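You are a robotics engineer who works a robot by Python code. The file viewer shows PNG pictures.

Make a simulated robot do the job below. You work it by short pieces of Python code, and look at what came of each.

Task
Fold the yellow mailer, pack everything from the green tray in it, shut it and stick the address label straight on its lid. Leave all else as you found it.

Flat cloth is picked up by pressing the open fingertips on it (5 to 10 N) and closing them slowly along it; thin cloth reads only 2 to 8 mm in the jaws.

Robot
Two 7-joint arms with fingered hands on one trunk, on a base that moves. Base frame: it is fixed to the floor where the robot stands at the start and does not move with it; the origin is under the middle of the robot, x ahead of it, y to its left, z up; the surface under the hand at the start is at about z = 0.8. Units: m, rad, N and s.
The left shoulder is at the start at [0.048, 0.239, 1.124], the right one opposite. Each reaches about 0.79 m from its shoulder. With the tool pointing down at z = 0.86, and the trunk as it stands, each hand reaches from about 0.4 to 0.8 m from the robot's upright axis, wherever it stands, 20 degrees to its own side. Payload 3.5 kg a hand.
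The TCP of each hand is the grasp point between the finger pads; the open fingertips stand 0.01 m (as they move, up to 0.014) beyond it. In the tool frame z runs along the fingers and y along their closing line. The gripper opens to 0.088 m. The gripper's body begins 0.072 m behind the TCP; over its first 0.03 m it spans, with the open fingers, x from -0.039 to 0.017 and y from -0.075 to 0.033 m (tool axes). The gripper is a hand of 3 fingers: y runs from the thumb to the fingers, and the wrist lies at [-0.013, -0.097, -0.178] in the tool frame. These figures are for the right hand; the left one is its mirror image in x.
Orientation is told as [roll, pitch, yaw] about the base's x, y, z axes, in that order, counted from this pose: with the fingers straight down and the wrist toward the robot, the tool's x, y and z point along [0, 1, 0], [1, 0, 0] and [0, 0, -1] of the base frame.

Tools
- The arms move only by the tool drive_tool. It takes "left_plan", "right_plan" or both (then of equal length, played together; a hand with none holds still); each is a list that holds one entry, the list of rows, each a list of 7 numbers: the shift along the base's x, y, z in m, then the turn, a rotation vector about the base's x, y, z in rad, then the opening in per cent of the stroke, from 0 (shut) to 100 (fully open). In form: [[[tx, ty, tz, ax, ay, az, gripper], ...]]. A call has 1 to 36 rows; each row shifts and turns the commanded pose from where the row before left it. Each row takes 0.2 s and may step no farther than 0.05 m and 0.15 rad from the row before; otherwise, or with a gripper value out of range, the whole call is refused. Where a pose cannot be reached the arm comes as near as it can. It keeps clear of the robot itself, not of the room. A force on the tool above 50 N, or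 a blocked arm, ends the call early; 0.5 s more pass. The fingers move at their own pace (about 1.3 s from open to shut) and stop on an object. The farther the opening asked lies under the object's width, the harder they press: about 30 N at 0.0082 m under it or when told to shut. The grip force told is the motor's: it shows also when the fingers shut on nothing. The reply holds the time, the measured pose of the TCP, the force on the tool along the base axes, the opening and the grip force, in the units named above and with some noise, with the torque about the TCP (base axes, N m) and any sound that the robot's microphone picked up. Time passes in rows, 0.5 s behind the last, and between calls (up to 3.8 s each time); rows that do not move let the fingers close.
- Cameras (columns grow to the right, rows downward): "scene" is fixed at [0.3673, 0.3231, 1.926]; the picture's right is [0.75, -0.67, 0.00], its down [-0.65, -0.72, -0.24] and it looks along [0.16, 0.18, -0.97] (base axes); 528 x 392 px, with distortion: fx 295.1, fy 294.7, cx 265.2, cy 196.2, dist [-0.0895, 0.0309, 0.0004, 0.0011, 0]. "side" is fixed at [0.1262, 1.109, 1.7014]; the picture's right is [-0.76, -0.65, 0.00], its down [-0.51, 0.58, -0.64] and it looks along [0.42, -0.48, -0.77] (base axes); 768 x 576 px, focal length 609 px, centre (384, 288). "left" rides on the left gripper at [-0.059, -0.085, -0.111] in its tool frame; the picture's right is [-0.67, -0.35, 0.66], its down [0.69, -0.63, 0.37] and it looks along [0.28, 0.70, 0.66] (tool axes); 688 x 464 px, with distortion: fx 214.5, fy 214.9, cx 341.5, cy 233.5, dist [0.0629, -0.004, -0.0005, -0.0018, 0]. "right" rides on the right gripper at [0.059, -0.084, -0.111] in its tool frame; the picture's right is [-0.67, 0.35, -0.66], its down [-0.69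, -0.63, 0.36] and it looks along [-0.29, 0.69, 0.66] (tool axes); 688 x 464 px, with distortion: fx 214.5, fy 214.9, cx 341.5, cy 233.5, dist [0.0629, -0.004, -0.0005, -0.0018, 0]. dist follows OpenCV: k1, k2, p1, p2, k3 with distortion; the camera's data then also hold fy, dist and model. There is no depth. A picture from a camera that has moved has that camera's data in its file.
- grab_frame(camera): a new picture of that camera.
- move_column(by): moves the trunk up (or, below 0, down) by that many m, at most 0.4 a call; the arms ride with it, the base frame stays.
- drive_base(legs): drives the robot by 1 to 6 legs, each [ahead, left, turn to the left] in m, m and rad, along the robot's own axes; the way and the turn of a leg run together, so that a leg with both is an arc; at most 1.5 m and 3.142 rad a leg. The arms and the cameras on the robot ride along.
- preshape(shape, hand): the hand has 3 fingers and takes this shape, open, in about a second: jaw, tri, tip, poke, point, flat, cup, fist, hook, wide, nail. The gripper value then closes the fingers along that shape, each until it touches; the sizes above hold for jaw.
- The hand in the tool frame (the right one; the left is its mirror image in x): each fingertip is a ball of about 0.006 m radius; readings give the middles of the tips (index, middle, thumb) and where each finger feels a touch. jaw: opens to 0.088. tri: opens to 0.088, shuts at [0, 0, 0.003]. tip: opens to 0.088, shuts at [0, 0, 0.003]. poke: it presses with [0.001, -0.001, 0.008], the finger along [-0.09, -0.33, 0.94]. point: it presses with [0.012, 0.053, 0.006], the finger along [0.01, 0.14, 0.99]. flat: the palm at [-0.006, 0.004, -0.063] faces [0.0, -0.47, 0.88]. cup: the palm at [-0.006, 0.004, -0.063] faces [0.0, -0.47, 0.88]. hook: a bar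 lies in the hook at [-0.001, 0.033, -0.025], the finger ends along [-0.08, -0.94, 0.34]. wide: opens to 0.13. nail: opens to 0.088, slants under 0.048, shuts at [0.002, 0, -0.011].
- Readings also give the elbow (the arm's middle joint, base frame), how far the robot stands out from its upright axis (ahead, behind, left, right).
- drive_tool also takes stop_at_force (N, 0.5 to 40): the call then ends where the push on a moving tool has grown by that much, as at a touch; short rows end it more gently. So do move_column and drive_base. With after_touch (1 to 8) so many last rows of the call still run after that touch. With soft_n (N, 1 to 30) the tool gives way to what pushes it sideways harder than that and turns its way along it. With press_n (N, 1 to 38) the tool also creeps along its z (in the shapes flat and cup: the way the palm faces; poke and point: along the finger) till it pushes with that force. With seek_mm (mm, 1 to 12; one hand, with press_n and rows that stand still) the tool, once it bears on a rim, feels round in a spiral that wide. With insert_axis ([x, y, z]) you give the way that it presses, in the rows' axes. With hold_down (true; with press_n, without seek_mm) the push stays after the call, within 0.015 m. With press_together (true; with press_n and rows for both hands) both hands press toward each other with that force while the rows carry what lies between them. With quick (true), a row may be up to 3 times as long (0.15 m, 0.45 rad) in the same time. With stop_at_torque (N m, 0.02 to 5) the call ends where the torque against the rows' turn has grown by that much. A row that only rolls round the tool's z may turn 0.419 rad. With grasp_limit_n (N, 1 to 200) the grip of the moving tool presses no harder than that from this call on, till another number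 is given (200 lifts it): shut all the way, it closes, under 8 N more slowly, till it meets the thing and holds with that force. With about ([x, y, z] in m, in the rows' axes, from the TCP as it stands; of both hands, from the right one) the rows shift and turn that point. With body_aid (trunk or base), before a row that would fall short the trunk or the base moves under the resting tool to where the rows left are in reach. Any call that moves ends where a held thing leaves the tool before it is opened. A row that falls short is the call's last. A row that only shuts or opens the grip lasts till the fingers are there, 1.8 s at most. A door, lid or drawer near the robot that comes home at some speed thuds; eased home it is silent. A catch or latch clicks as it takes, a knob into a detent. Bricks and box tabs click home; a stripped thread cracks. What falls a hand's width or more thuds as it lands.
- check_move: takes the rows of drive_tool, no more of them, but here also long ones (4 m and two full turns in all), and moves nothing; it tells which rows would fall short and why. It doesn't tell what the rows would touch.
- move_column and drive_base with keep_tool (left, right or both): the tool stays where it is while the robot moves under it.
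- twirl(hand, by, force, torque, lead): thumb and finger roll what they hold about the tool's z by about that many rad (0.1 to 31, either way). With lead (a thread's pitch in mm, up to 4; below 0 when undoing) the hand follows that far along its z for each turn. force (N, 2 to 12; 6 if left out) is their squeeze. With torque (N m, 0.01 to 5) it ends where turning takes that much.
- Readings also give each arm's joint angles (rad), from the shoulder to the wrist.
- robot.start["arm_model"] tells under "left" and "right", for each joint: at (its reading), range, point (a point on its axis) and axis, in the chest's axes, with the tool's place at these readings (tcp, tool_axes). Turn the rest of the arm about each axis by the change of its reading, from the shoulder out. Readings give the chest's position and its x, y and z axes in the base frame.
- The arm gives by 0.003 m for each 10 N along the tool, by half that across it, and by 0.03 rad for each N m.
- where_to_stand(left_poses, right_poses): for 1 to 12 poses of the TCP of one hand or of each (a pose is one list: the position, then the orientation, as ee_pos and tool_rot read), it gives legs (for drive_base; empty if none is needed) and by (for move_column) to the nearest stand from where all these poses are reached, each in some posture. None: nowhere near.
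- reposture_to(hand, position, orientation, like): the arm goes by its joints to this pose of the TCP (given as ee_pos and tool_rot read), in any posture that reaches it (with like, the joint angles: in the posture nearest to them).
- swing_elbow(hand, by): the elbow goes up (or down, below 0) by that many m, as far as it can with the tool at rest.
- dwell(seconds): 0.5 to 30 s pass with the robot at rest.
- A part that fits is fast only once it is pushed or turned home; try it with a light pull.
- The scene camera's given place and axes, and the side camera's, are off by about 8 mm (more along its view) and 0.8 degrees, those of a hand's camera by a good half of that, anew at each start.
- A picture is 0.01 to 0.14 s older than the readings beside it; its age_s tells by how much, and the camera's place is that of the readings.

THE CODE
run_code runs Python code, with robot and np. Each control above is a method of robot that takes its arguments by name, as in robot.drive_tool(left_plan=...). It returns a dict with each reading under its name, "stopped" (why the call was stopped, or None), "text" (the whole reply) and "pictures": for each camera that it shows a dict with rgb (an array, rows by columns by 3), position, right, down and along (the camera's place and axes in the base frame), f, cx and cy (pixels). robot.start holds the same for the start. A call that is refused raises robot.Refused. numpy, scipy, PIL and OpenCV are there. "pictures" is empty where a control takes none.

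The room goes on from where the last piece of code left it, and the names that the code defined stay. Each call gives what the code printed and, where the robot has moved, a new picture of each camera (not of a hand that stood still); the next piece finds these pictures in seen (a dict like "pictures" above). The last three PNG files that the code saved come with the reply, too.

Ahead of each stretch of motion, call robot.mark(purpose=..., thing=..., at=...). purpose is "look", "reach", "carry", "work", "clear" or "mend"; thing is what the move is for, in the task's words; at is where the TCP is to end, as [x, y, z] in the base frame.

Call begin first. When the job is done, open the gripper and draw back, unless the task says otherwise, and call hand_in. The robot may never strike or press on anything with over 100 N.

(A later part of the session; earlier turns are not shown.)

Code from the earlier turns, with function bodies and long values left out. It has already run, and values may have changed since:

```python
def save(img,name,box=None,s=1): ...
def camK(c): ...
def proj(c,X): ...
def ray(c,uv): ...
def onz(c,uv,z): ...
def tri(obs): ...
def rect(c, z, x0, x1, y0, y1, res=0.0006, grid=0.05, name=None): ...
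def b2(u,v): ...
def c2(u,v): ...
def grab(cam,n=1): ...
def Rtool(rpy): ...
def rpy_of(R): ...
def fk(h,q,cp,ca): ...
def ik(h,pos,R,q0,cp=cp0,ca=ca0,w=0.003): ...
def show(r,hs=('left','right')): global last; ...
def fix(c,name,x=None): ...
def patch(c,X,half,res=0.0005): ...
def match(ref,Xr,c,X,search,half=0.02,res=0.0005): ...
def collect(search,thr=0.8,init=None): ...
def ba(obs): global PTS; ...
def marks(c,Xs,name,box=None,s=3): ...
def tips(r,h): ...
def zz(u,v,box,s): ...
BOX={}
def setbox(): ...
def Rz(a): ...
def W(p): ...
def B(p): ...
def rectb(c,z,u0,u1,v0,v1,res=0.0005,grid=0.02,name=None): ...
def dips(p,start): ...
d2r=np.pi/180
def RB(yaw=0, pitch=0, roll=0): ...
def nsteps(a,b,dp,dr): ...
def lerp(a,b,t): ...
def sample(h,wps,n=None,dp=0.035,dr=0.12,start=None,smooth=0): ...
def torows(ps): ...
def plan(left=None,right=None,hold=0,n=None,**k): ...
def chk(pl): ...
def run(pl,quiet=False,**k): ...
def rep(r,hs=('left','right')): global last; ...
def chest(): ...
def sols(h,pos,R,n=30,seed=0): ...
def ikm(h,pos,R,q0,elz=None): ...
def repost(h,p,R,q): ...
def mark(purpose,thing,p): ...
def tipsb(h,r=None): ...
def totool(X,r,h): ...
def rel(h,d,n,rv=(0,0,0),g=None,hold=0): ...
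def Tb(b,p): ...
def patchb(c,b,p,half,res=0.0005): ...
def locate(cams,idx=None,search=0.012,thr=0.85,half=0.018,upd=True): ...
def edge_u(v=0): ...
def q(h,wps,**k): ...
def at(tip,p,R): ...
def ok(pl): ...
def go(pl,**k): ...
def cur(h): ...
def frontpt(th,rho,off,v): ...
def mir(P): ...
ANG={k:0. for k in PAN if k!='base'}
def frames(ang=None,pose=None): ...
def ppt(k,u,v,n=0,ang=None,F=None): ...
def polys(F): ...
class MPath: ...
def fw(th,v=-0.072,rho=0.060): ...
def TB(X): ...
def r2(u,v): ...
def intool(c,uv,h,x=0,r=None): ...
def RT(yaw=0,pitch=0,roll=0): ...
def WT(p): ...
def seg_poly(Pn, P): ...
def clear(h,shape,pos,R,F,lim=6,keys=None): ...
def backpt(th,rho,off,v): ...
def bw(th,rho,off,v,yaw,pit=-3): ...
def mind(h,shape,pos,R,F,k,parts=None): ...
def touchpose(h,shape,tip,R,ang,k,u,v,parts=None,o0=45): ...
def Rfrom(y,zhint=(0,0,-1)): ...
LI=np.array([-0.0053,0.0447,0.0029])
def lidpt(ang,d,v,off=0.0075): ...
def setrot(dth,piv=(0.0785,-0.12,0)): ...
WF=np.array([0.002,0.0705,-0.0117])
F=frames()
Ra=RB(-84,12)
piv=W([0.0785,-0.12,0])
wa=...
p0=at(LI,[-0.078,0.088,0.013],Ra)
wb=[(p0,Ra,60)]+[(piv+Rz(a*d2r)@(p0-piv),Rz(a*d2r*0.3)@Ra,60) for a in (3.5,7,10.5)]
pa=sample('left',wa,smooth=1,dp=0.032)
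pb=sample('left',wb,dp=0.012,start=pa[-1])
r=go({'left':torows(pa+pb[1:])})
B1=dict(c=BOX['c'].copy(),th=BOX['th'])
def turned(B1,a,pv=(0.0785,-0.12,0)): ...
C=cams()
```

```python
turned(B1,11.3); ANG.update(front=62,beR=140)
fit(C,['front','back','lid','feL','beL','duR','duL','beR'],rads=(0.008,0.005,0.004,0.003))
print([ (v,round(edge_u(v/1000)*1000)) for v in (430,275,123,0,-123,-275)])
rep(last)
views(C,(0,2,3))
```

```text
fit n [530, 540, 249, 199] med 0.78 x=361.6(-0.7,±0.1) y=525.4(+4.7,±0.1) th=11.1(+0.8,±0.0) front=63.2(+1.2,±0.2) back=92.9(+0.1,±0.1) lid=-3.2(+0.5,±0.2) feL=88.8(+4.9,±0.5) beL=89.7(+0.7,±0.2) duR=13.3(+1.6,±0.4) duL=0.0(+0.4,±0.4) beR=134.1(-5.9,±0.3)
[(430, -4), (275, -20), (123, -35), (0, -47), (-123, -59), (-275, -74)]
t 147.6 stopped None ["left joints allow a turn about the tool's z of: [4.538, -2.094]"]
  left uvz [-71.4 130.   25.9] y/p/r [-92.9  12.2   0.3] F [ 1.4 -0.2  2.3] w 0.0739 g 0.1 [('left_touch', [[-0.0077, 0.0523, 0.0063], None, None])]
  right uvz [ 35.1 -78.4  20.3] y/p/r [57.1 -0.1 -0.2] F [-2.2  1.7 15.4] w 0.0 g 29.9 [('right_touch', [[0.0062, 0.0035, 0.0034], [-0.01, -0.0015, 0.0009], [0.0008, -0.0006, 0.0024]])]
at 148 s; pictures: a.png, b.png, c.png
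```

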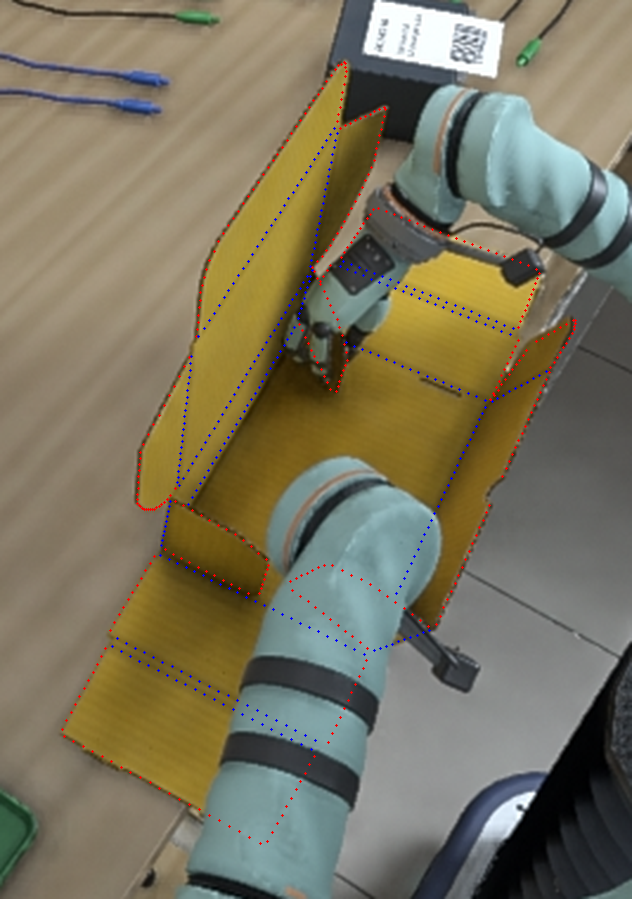

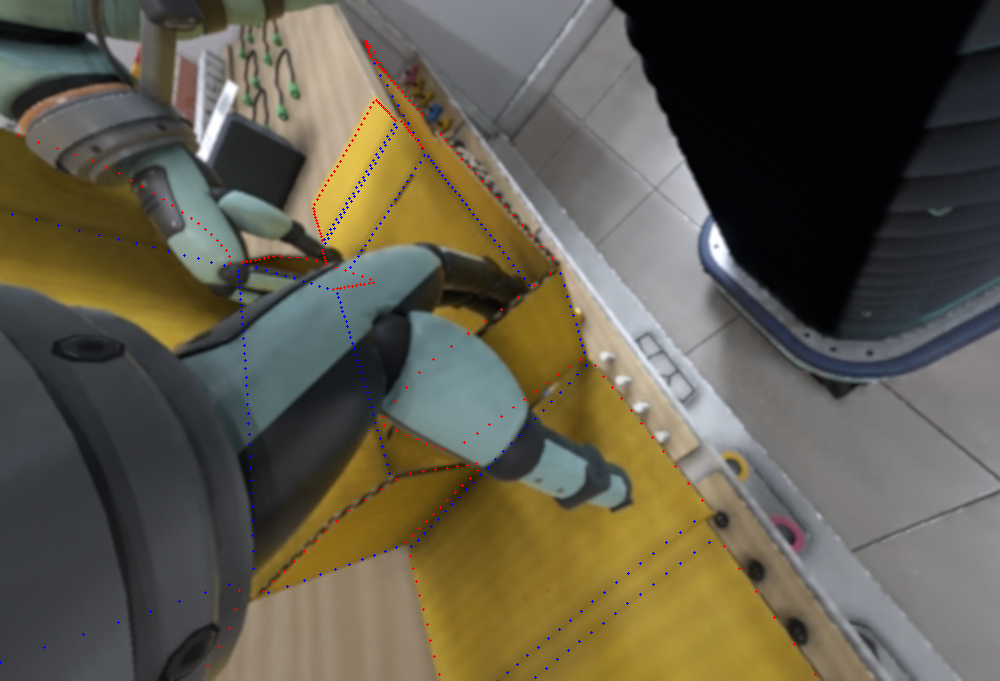

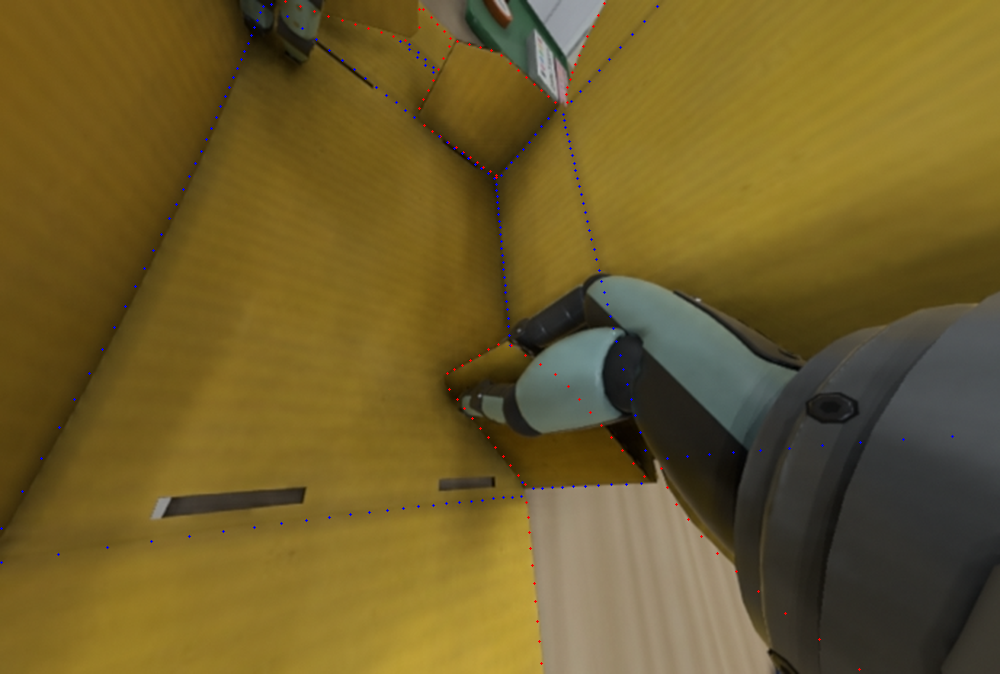

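```python
ANG['front']=69
F=frames()
Rl=RB(-82,-32)
def sidept(al,r,u,s=1): 
    a=al*d2r; return np.array([u,s*(123+r*np.cos(a)+7.7*np.sin(a)),1.7+r*np.sin(a)-7.7*np.cos(a)])/1000
wa=[(at(LI,[-0.062,0.086,0.070],RB(-91,10)),RB(-91,10),60),(at(LI,[-0.062,0.103,0.114],RB(-89,4)),RB(-89,4),65),(at(WF,[-0.062,0.20,0.105],RB(-85,-12)),RB(-85,-12),88),
    (at(WF,[-0.056,0.294,0.035],RB(-82,-28)),RB(-82,-28),100),(at(WF,[-0.052,0.296,-0.022],Rl),Rl,100)]
pa=sample('left',wa,smooth=1,dp=0.035)
wb=[(at(WF,[-0.052,0.264,-0.024],Rl),Rl,100)]
for al,r_,u,yw,pt in ((0,141,-52,-82,-32),(15,139,-52,-82,-32),(30,136,-52,-83,-32),(45,133,-46,-85,-30),(60,130,-34,-87,-28),(75,128,-20,-89,-26),(90,128,-10,-90,-25)):
    Rk=RB(yw,pt); wb.append((at(WF,sidept(al,r_,u),Rk),Rk,100))
pb=sample('left',wb,dp=0.02,start=pa[-1])
for s in pa+pb[1:3]: print((B(s[0])*1000).round(),round(s[2]),[x for x in clear('left','w100' if s[2]>80 else 'w60',s[0],s[1],F,12)],'thumb',(TB(s[0]+s[1]@np.array([0,-0.07,-0.012]))*1000).round(),'wrist',(TB(s[0]+s[1]@np.array([0.013,-0.097,-0.178]))*1000).round())
for (al,*_),w in zip(((0,),(15,),(30,),(45,),(60,),(75,),(90,)),wb[1:]):
    A=dict(ANG,oL=al); print(al,clear('left','w100',w[0],w[1],frames(A),8))
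pl={'left':torows(pa+pb[1:])}; print(len(pl['left']),ok(pl))
```

```text
[-72. 130.  25.] 60 ['idx1-front 7+', 'idx2-base 3+', 'idx2-front -3+', 'idx2-table 7', 'mid2-base 3+', 'mid2-front 10+', 'mid2-table 7'] thumb [-218.  187.   52.] wrist [-205.  179.  220.]
[-63. 131.  58.] 60 [] thumb [-211.  189.   83.] wrist [-198.  186.  251.]
[-58. 137.  90.] 62 [] thumb [-208.  196.  111.] wrist [-195.  201.  279.]
[-58. 153. 109.] 66 [] thumb [-211.  214.  126.] wrist [-200.  231.  294.]
[-61. 181. 108.] 71 [] thumb [-218.  242.  120.] wrist [-210.  272.  286.]
[-64. 213.  97.] 78 [] thumb [-226.  274.  103.] wrist [-220.  317.  267.]
[-67. 244.  85.] 84 [] thumb [-234.  305.   86.] wrist [-230.  360.  245.]
[-69. 273.  68.] 89 [] thumb [-239.  333.   64.] wrist [-239.  400.  219.]
[-68. 298.  46.] 93 [] thumb [-242.  357.   36.] wrist [-245.  435.  185.]
[-67. 321.  21.] 96 ['th-table -1'] thumb [-244.  380.    6.] wrist [-251.  469.  149.]
[-66. 340.  -5.] 99 ['thenar-table 7', 'th-table -33'] thumb [-245.  397.  -26.] wrist [-255.  496.  111.]
[-64. 348. -36.] 100 ['idx2-iL 12+', 'idx2-table 4', 'mid2-table 4', 'thenar-table -27', 'th-table -67', 'flange-table 8', 'cam-table 4'] thumb [-244.  404.  -60.] wrist [-256.  510.   71.]
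[-61. 349. -69.] 100 ['idx1-table -13', 'idx2-table -27', 'mid1-table -5', 'mid2-table -27', 'thenar-table -64', 'th-table -103', 'palm-table -6', 'palm2-table -2', 'flange-table -31', 'cam-table -35'] thumb [-241.  404.  -96.] wrist [-255.  515.   30.]
[-61. 330. -70.] 100 ['idx1-table -14', 'idx2-table -29', 'mid1-table -6', 'mid2-table -29', 'thenar-table -65', 'th-table -104', 'palm-table -7', 'palm2-table -3', 'flange-table -32', 'cam-table -36'] thumb [-240.  385.  -97.] wrist [-253.  496.   29.]
[-61. 317. -65.] 100 ['idx1-iL 10-', 'idx1-table -9', 'idx2-iL 4-', 'idx2-table -23', 'mid1-iL 9+', 'mid1-table -1', 'mid2-iL 1-', 'mid2-table -23', 'thenar-table -60', 'th-table -99', 'palm-table -2', 'palm2-table 2', 'flange-table -27', 'cam-table -31'] thumb [-238.  372.  -92.] wrist [-252.  483.   34.]
0 ['idx1-table 3', 'idx2-iL -6-', 'idx2-table -12', 'mid2-iL -7-', 'mid2-table -12', 'thenar-table -48', 'th-table -87', 'flange-table -15', 'cam-table -19']
15 ['idx2-iL -3-', 'mid2-iL -6-', 'thenar-table -11', 'th-table -51']
30 ['idx2-iL -0-', 'mid2-iL -3-', 'th-table -18']
45 ['idx2-iL -0-', 'mid2-iL 0-']
60 ['idx2-iL -0-', 'mid2-iL 0-']
75 ['idx2-iL -0-', 'mid2-iL 0-']
90 ['idx2-iL -0-', 'mid2-iL -0-']
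26 True
at 148 s; pictures: scene, side
```

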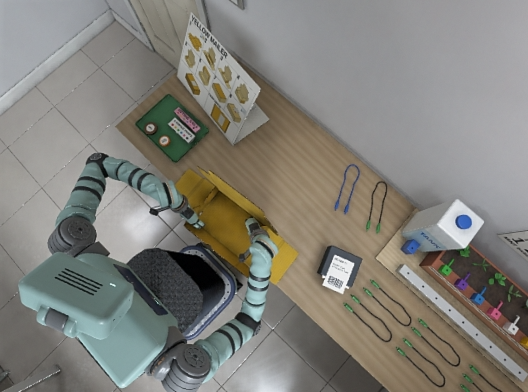

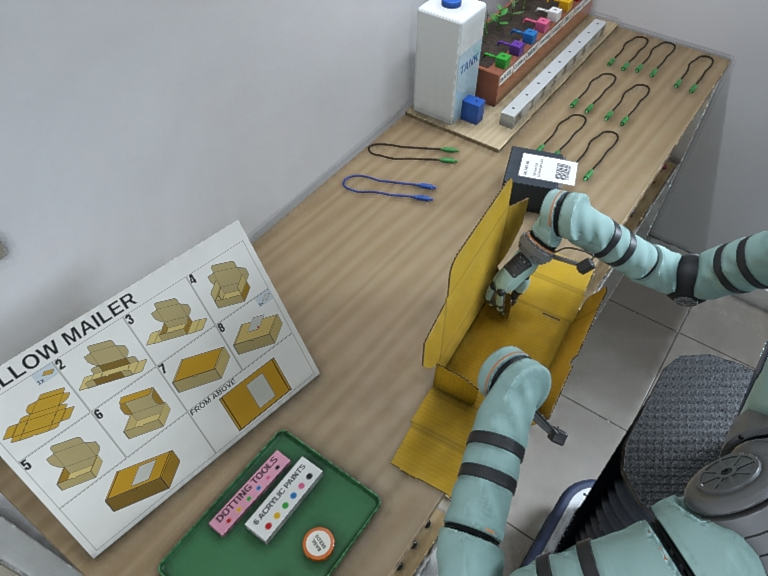

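```python
mark('reach','yellow mailer (left side wall)',pb[2][0])
r=go({'left':torows(pa+pb[1:2])})
wb2=wb[:-1]+[(at(WF,sidept(82,128,-14),RB(-90,-25)),RB(-90,-25),100)]
mark('work','yellow mailer (fold the left side wall up)',wb2[-1][0])
r=go(plan(left=wb2,dp=0.018))
rep(r,['right'])
ANG.update(oL=80,sL=2,iL=2)
C=cams(); fit(C,['front','back','lid','oL','iL','feL','beL'],rads=(0.008,0.005,0.004,0.003)); views(C,(0,2,3))
```

```text
t 150.8 stopped None ["left joints allow a turn about the tool's z of: [2.967, -1.222]"]
  left uvz [-62.9 329.8 -71.1] y/p/r [-82.2 -32.1  -0.2] F [-0.9 -0.9  0.2] w 0.1297 g 0.0 
t 153.8 stopped None ["left joints allow a turn about the tool's z of: [3.84, -1.396]"]
  left uvz [-15.4 207.3  87. ] y/p/r [-89.7 -24.9   0. ] F [-0.7  0.1  0.9] w 0.1297 g 0.0 [('left_touch', [None, [0.0063, 0.0752, -0.0069], None])]
t 153.8 stopped None ["left joints allow a turn about the tool's z of: [3.84, -1.396]"]
  right uvz [ 35.3 -78.6  20.1] y/p/r [57.  -0.  -0.3] F [-1.6 -0.1 14.5] w 0.0 g 30.2 [('right_touch', [[0.0063, 0.003, 0.0029], [-0.0086, -0.0022, 0.0017], [0.0006, -0.0018, 0.0039]])]
fit n [515, 592, 230, 203] med 0.78 x=361.7(+0.1,±0.1) y=525.6(+0.2,±0.1) th=11.0(-0.1,±0.0) front=62.3(-6.7,±0.2) back=92.8(-0.1,±0.2) lid=-2.9(+0.3,±0.2) oL=78.7(-1.3,±0.3) iL=8.7(+6.7,±0.6) feL=87.4(-1.4,±0.5) beL=91.8(+2.2,±0.6)
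at 154 s; pictures: scene, left, side, a.png, b.png, c.png
```

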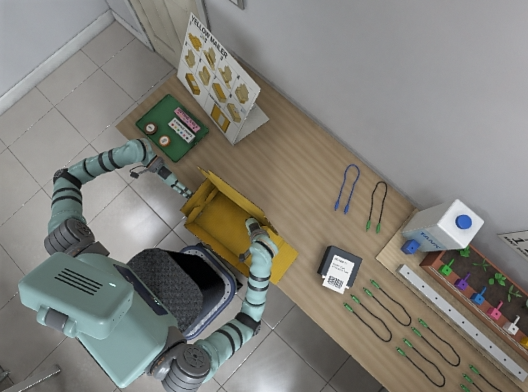

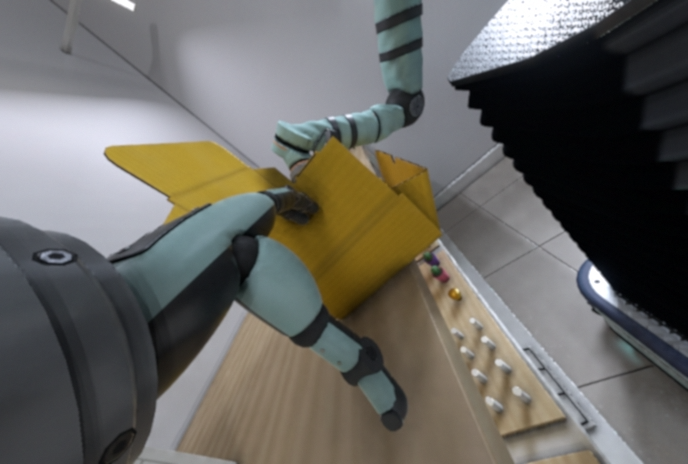

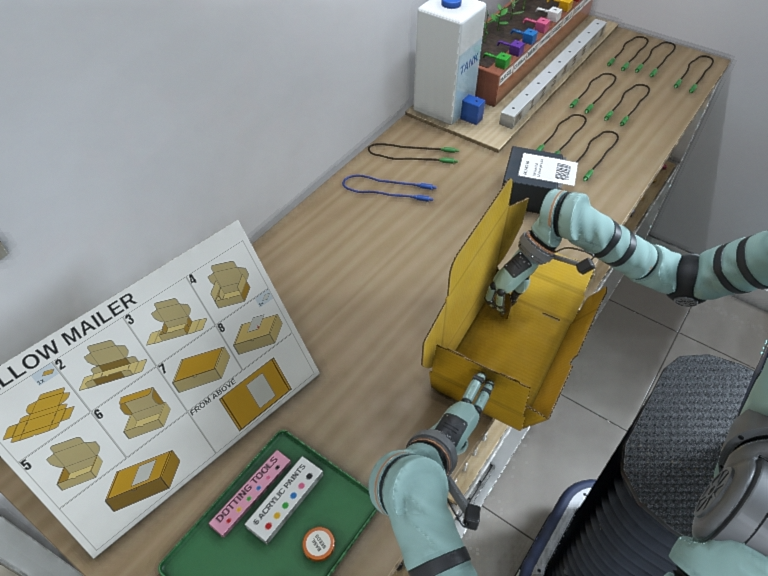

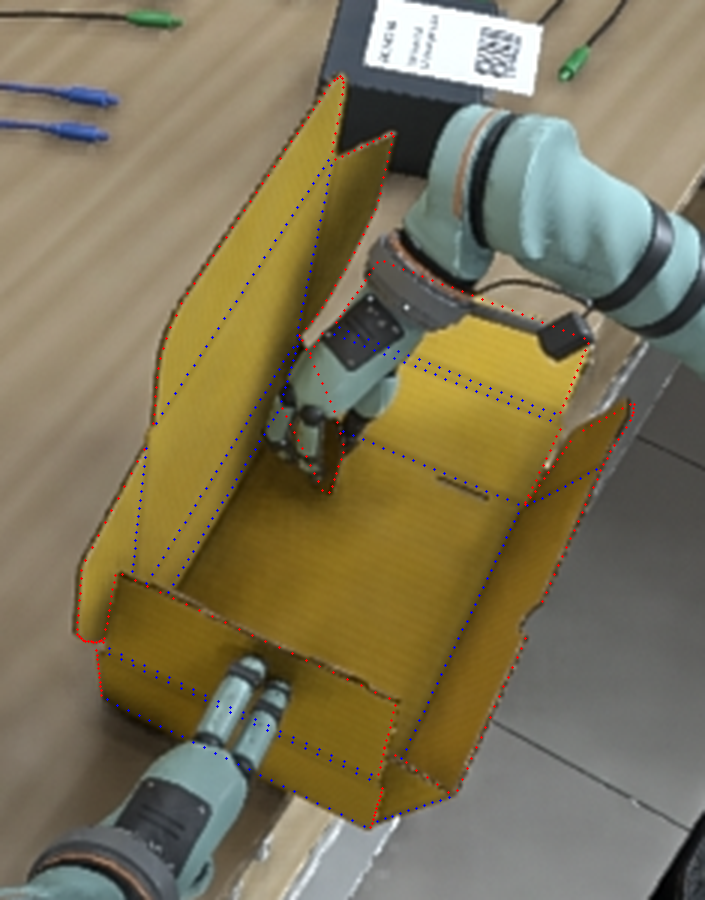

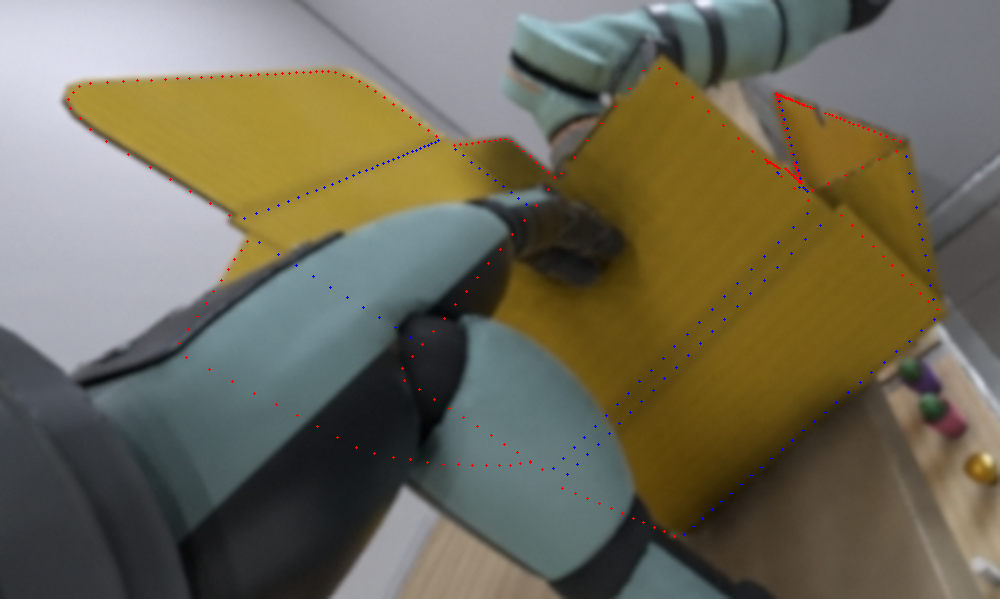

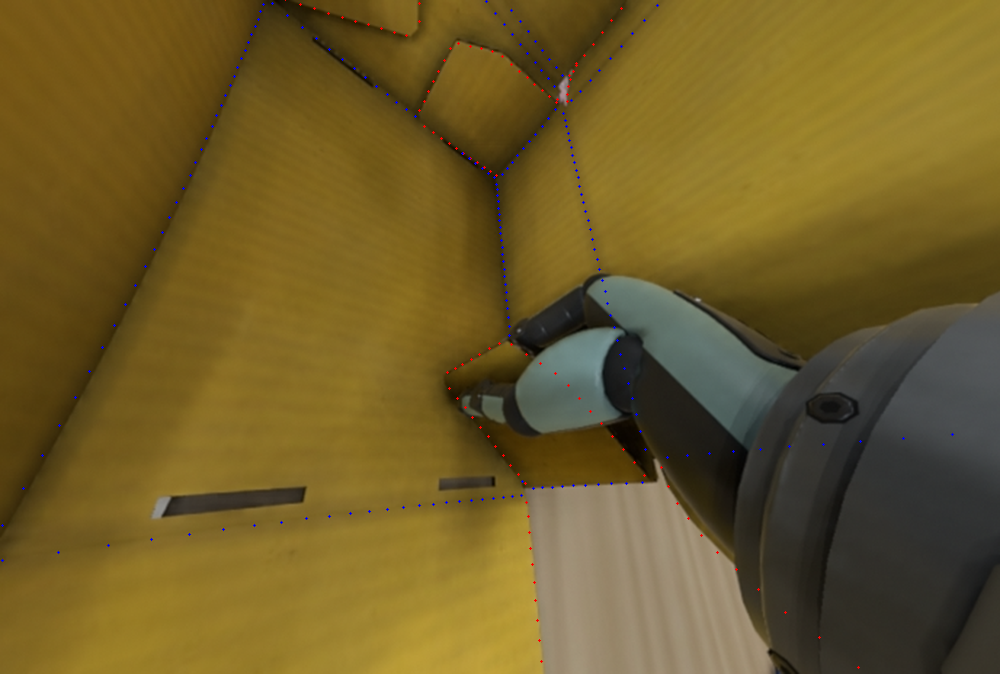

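```python
def zf(g): return 3-14.7*(max(g-58,0)/42)**1.8
def wfing(g): return np.array([0.002,0.006+0.00065*g,zf(g)/1000])
def wthumb(g): return np.array([0,-0.006-0.00065*g,zf(g)/1000-0.0005])
def innerpt(ps,r,u,s=1,h=(123,74.7)):
    a=ps*d2r; return np.array([u,s*(h[0]-r*np.sin(a)+7.7*np.cos(a)),h[1]+r*np.cos(a)+7.7*np.sin(a)])/1000
w=[]
for ps,g,pt,u in ((3,100,-25,-8),(15,100,-25,-5),(30,92,-26,-5),(45,80,-27,-5),(55,70,-28,-5)):
    Rk=RB(-90,pt); w.append((at(wfing(g),innerpt(ps,56,u),Rk),Rk,g)); print((B(w[-1][0]+Rk@wthumb(g))*1000).round())
mark('work','yellow mailer (fold the left inner wall over the ears)',w[-1][0])
r=go(plan(left=w,dp=0.01))
rep(r,['right']); print(tipsb('left'))
ANG.update(oL=89,sL=30,iL=28,front=66,feL=96)
C=cams(); views(C,(0,2,3))
```

```text
[-10. 257.  71.]
[ -7. 245.  71.]
[ -7. 220.  70.]
[ -7. 192.  68.]
[ -7. 173.  65.]
t 156.1 stopped None ["left joints allow a turn about the tool's z of: [4.014, -2.094]"]
  left uvz [ -7.2 128.   92.4] y/p/r [-90.5 -28.2   0. ] F [0.2 3.2 1.5] w 0.0923 g 0.1 [('left_touch', [None, [0.0082, 0.053, 0.0087], None])]
t 156.1 stopped None ["left joints allow a turn about the tool's z of: [4.014, -2.094]"]
  right uvz [ 35.3 -78.5  20.2] y/p/r [57.2  0.1 -0.3] F [-0.9  1.  15.4] w 0.0 g 30.2 [('right_touch', [[0.0053, 0.0024, 0.0025], [-0.0084, 0.0003, 0.0022], [0.0013, -0.0006, 0.0025]])]
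[[-12.   82.2 114.3]
 [  1.4  82.7 113.9]
 [ -6.8 171.7  68.4]]
at 156 s; pictures: scene, left, side, a.png, b.png, c.png
```

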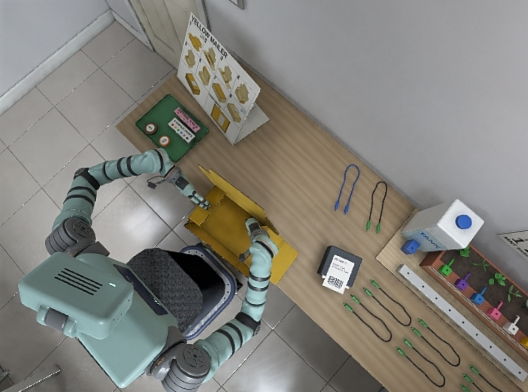

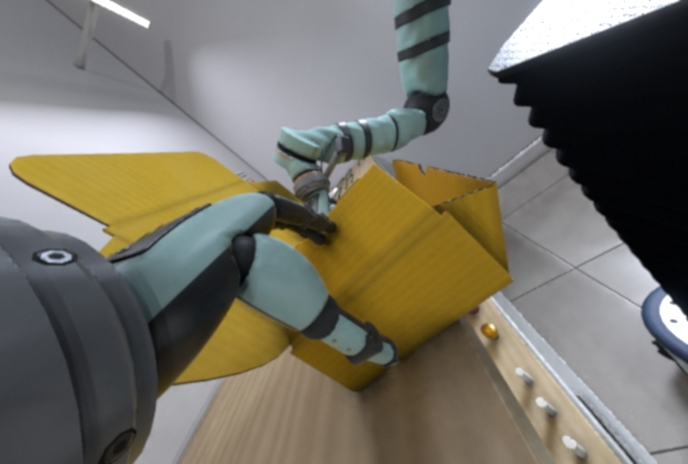

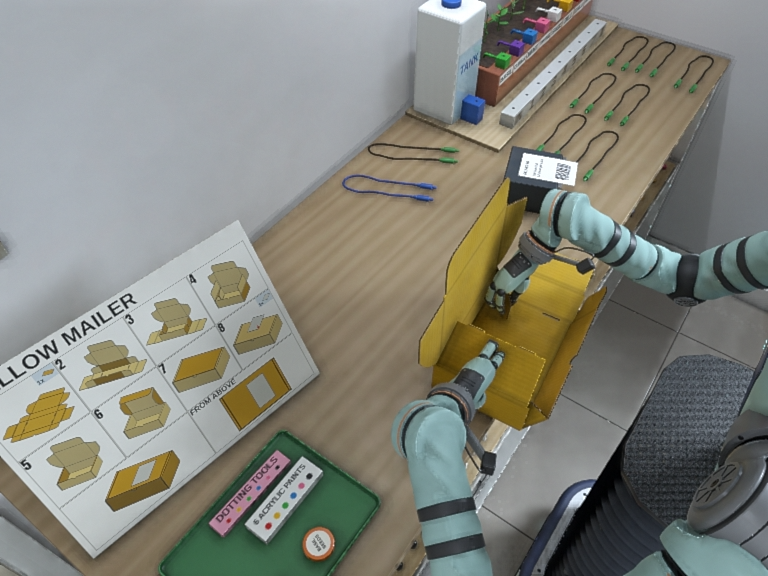

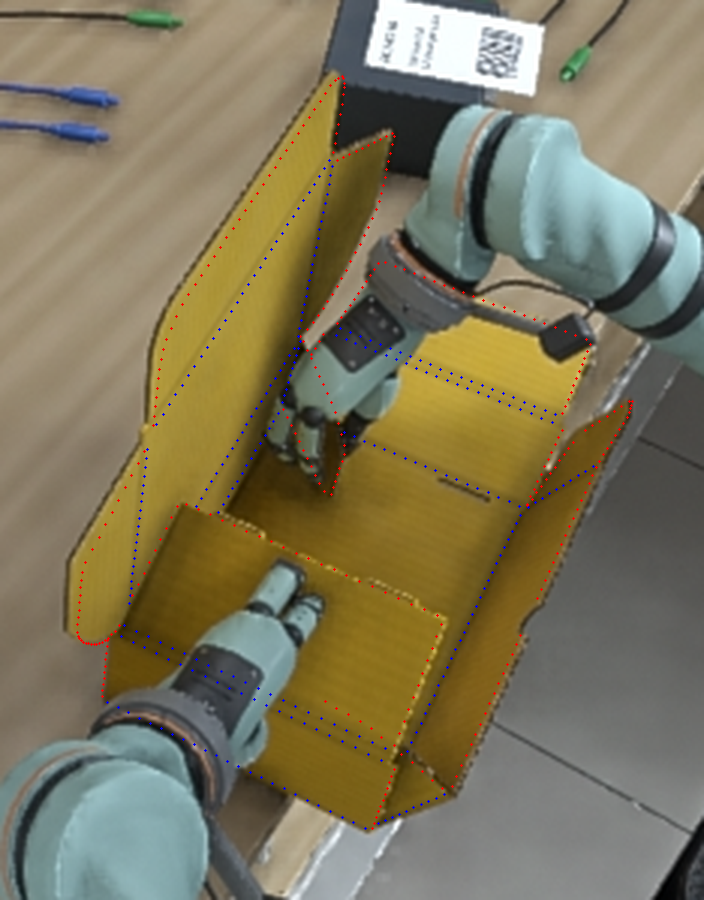

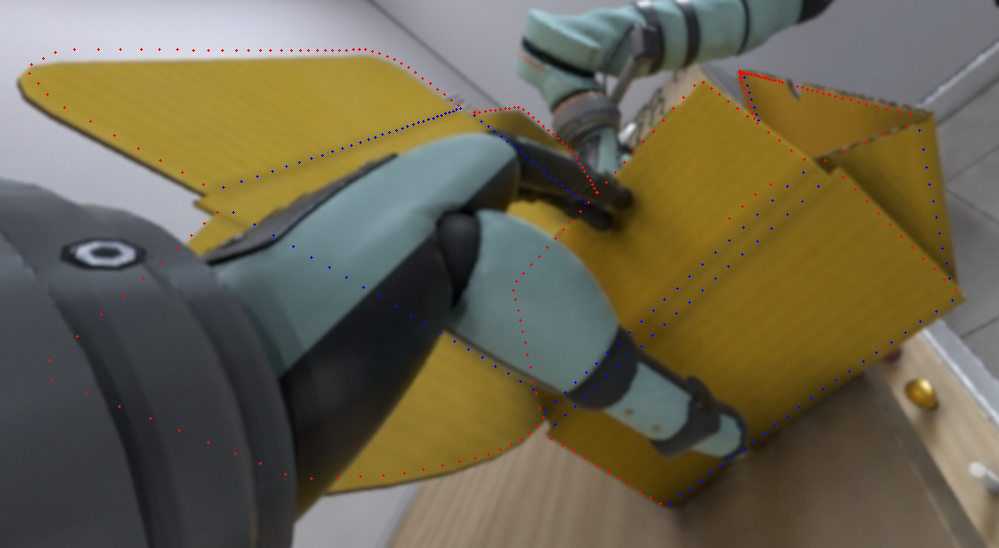

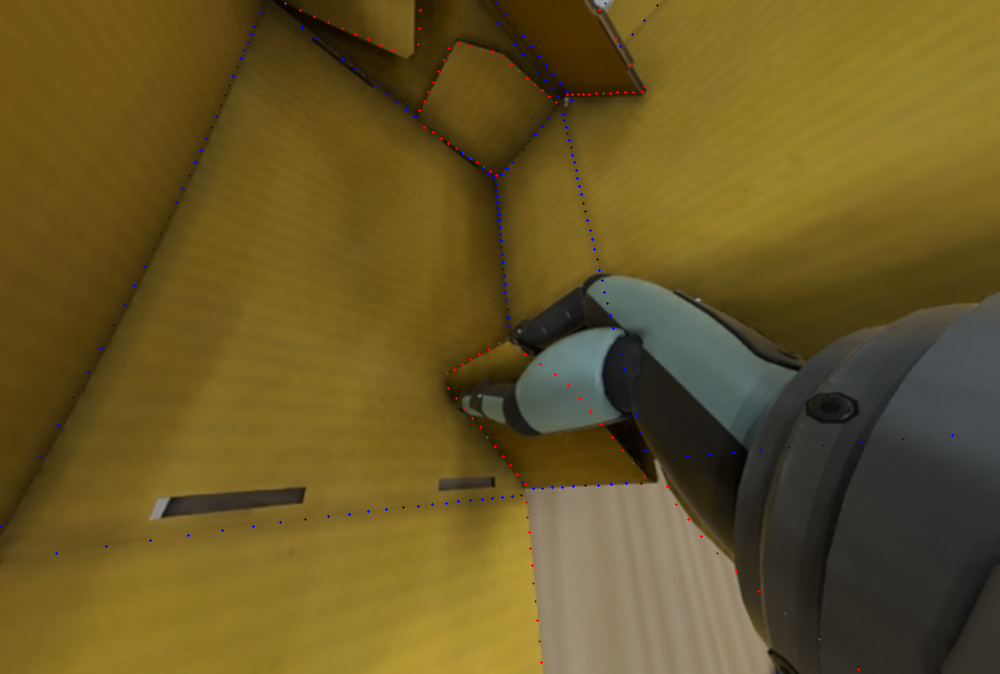

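```python
ANG.update(lid=-5,feL=102,front=65)
fit(C,['front','back','lid','oL','sL','iL','feL','beL','duL'],rads=(0.006,0.004,0.003,0.002))
c3=grab('right',3); c2=grab('left',3)
save(c3['rgb'],'a.png',(160,0,480,160),4); save(c2['rgb'],'b.png',(340,130,540,310),5); save(C[1]['rgb'],'c.png',(170,160,290,280),8)
```

```text
fit n [503, 496, 236, 220] med 0.78 x=361.6(-0.0,±0.1) y=525.9(+0.3,±0.1) th=11.2(+0.2,±0.0) front=63.5(-1.5,±0.2) back=93.8(+1.0,±0.2) lid=-5.7(-0.7,±0.2) oL=89.1(+0.1,±0.2) sL=37.9(+7.9,±2.9) iL=20.8(-7.2,±3.0) feL=103.3(+1.3,±0.6) beL=90.6(-1.2,±0.8) duL=-5.1(-5.1,±0.4)
at 156 s; pictures: a.png, b.png, c.png
```

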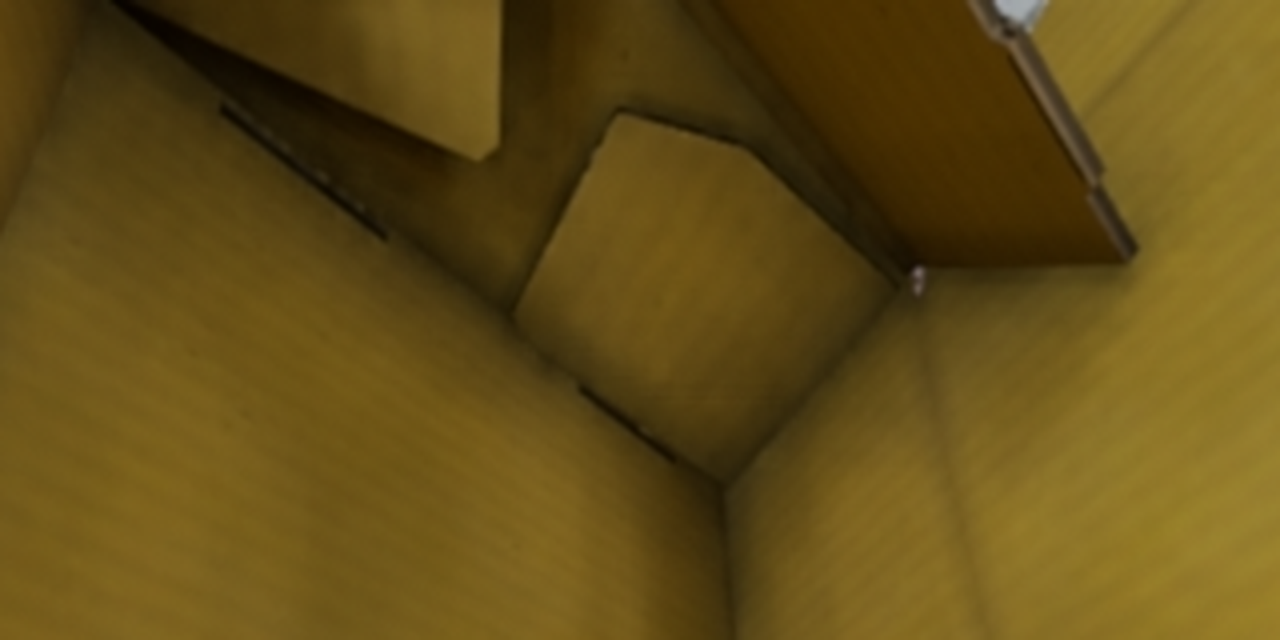

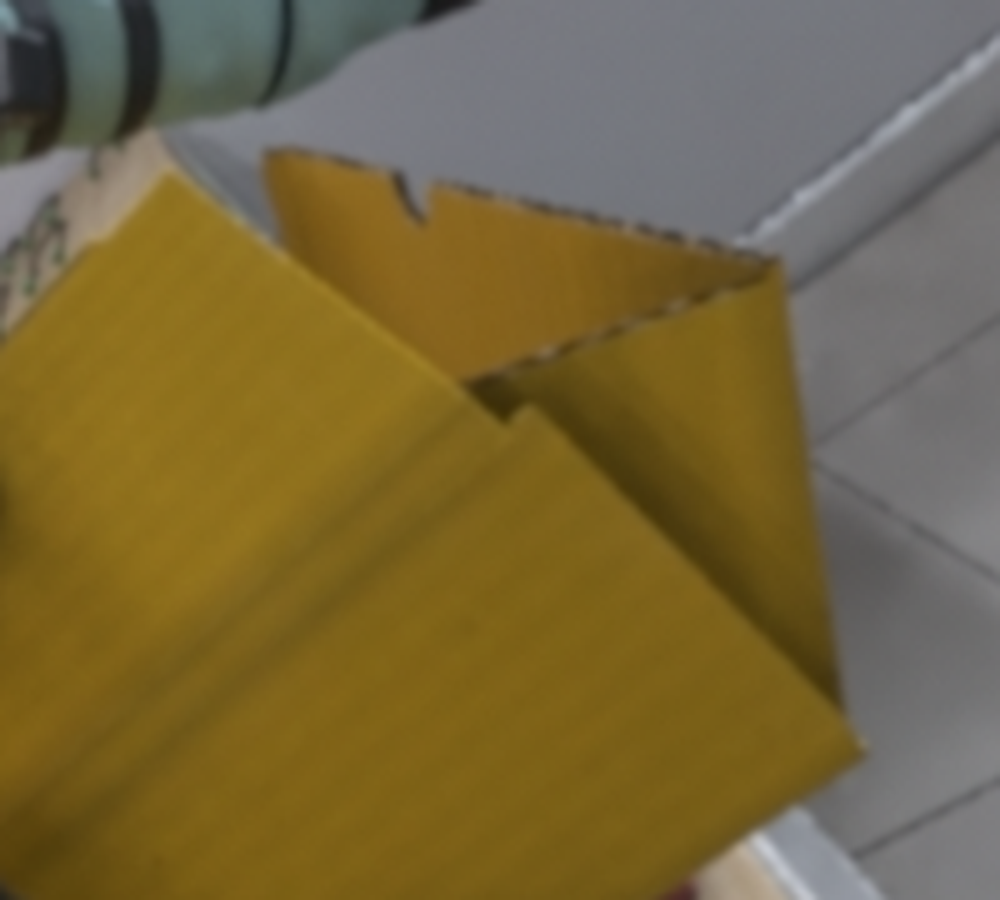

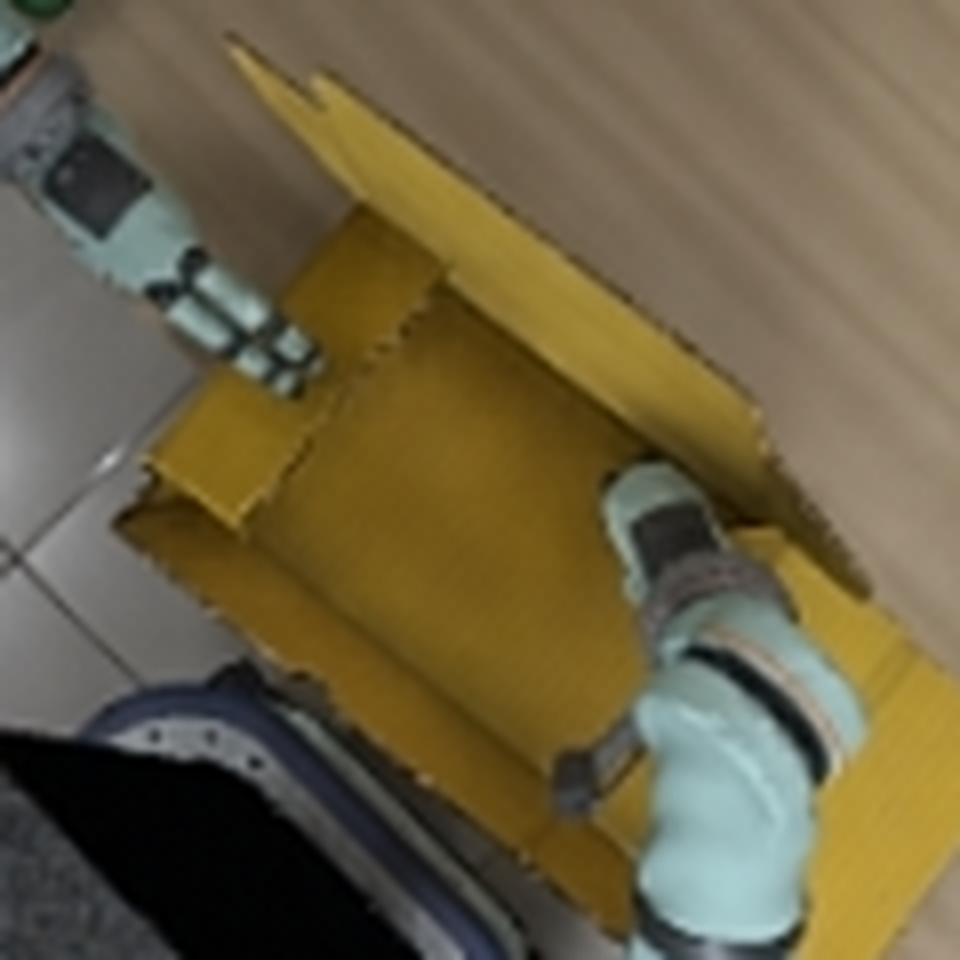

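```python
def span(f,t,u,s=1):
    # finger point f, thumb point t as (v,z) mm -> pose of the wide hand
    d=np.array(f,float)-np.array(t,float); L=np.hypot(*d); g=(L/2-6)/0.65; pt=-np.degrees(np.arctan2(d[1],-d[0]))
    Rk=RB(-90*s,pt); off=wfing(g)*np.array([s,1,1])
    return (at(off,np.array([u,s*f[0],f[1]])/1000,Rk),Rk,g)
w=[span(innerpt(70,56,0,h=(123,76))[1:]*1000,(152,60),-5),span(innerpt(85,55,0,h=(123,76))[1:]*1000,(135,57),-5),span(innerpt(100,55,0,h=(122,76.5))[1:]*1000,(131.5,52),-5)]
for x in w: print((B(x[0])*1000).round(),x[2])
mark('work','yellow mailer (fold the left inner wall over the ears)',w[-1][0])
r=go(plan(left=w,dp=0.006))
rep(r,['right']); print(tipsb('left'))
ANG.update(oL=89,sL=60,iL=42,front=86,feL=104)
C=cams(); views(C,(0,2,3))
```

```text
[ -7. 114.  84.] 59.72640723647094
[ -7. 103.  75.] 47.09563944522099
[ -7. 100.  66.] 43.68931653381641
t 158.0 stopped None ["left joints allow a turn about the tool's z of: [4.014, -1.92]"]
  left uvz [ -7.  103.9  84.2] y/p/r [-89.6 -22.5   0.6] F [-0.4 13.9 42.4] w 0.0556 g 0.1 [('left_touch', [[-0.0094, 0.0357, 0.007], [0.007, 0.0344, 0.0073], None])]
t 158.0 stopped None ["left joints allow a turn about the tool's z of: [4.014, -1.92]"]
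  right uvz [ 33.2 -79.9  20. ] y/p/r [56.9  0.1 -0.5] F [ 1.8 -2.8 14.8] w 0.0 g 30.3 [('right_touch', [[0.0046, 0.0019, 0.0026], [-0.0094, 0.0, 0.002], [0.001, -0.0006, 0.0031]])]
[[-12.2  71.8  97. ]
 [  2.7  71.   96.1]
 [ -7.4 136.3  68.8]]
at 158 s; pictures: scene, left, side, a.png, b.png, c.png
```

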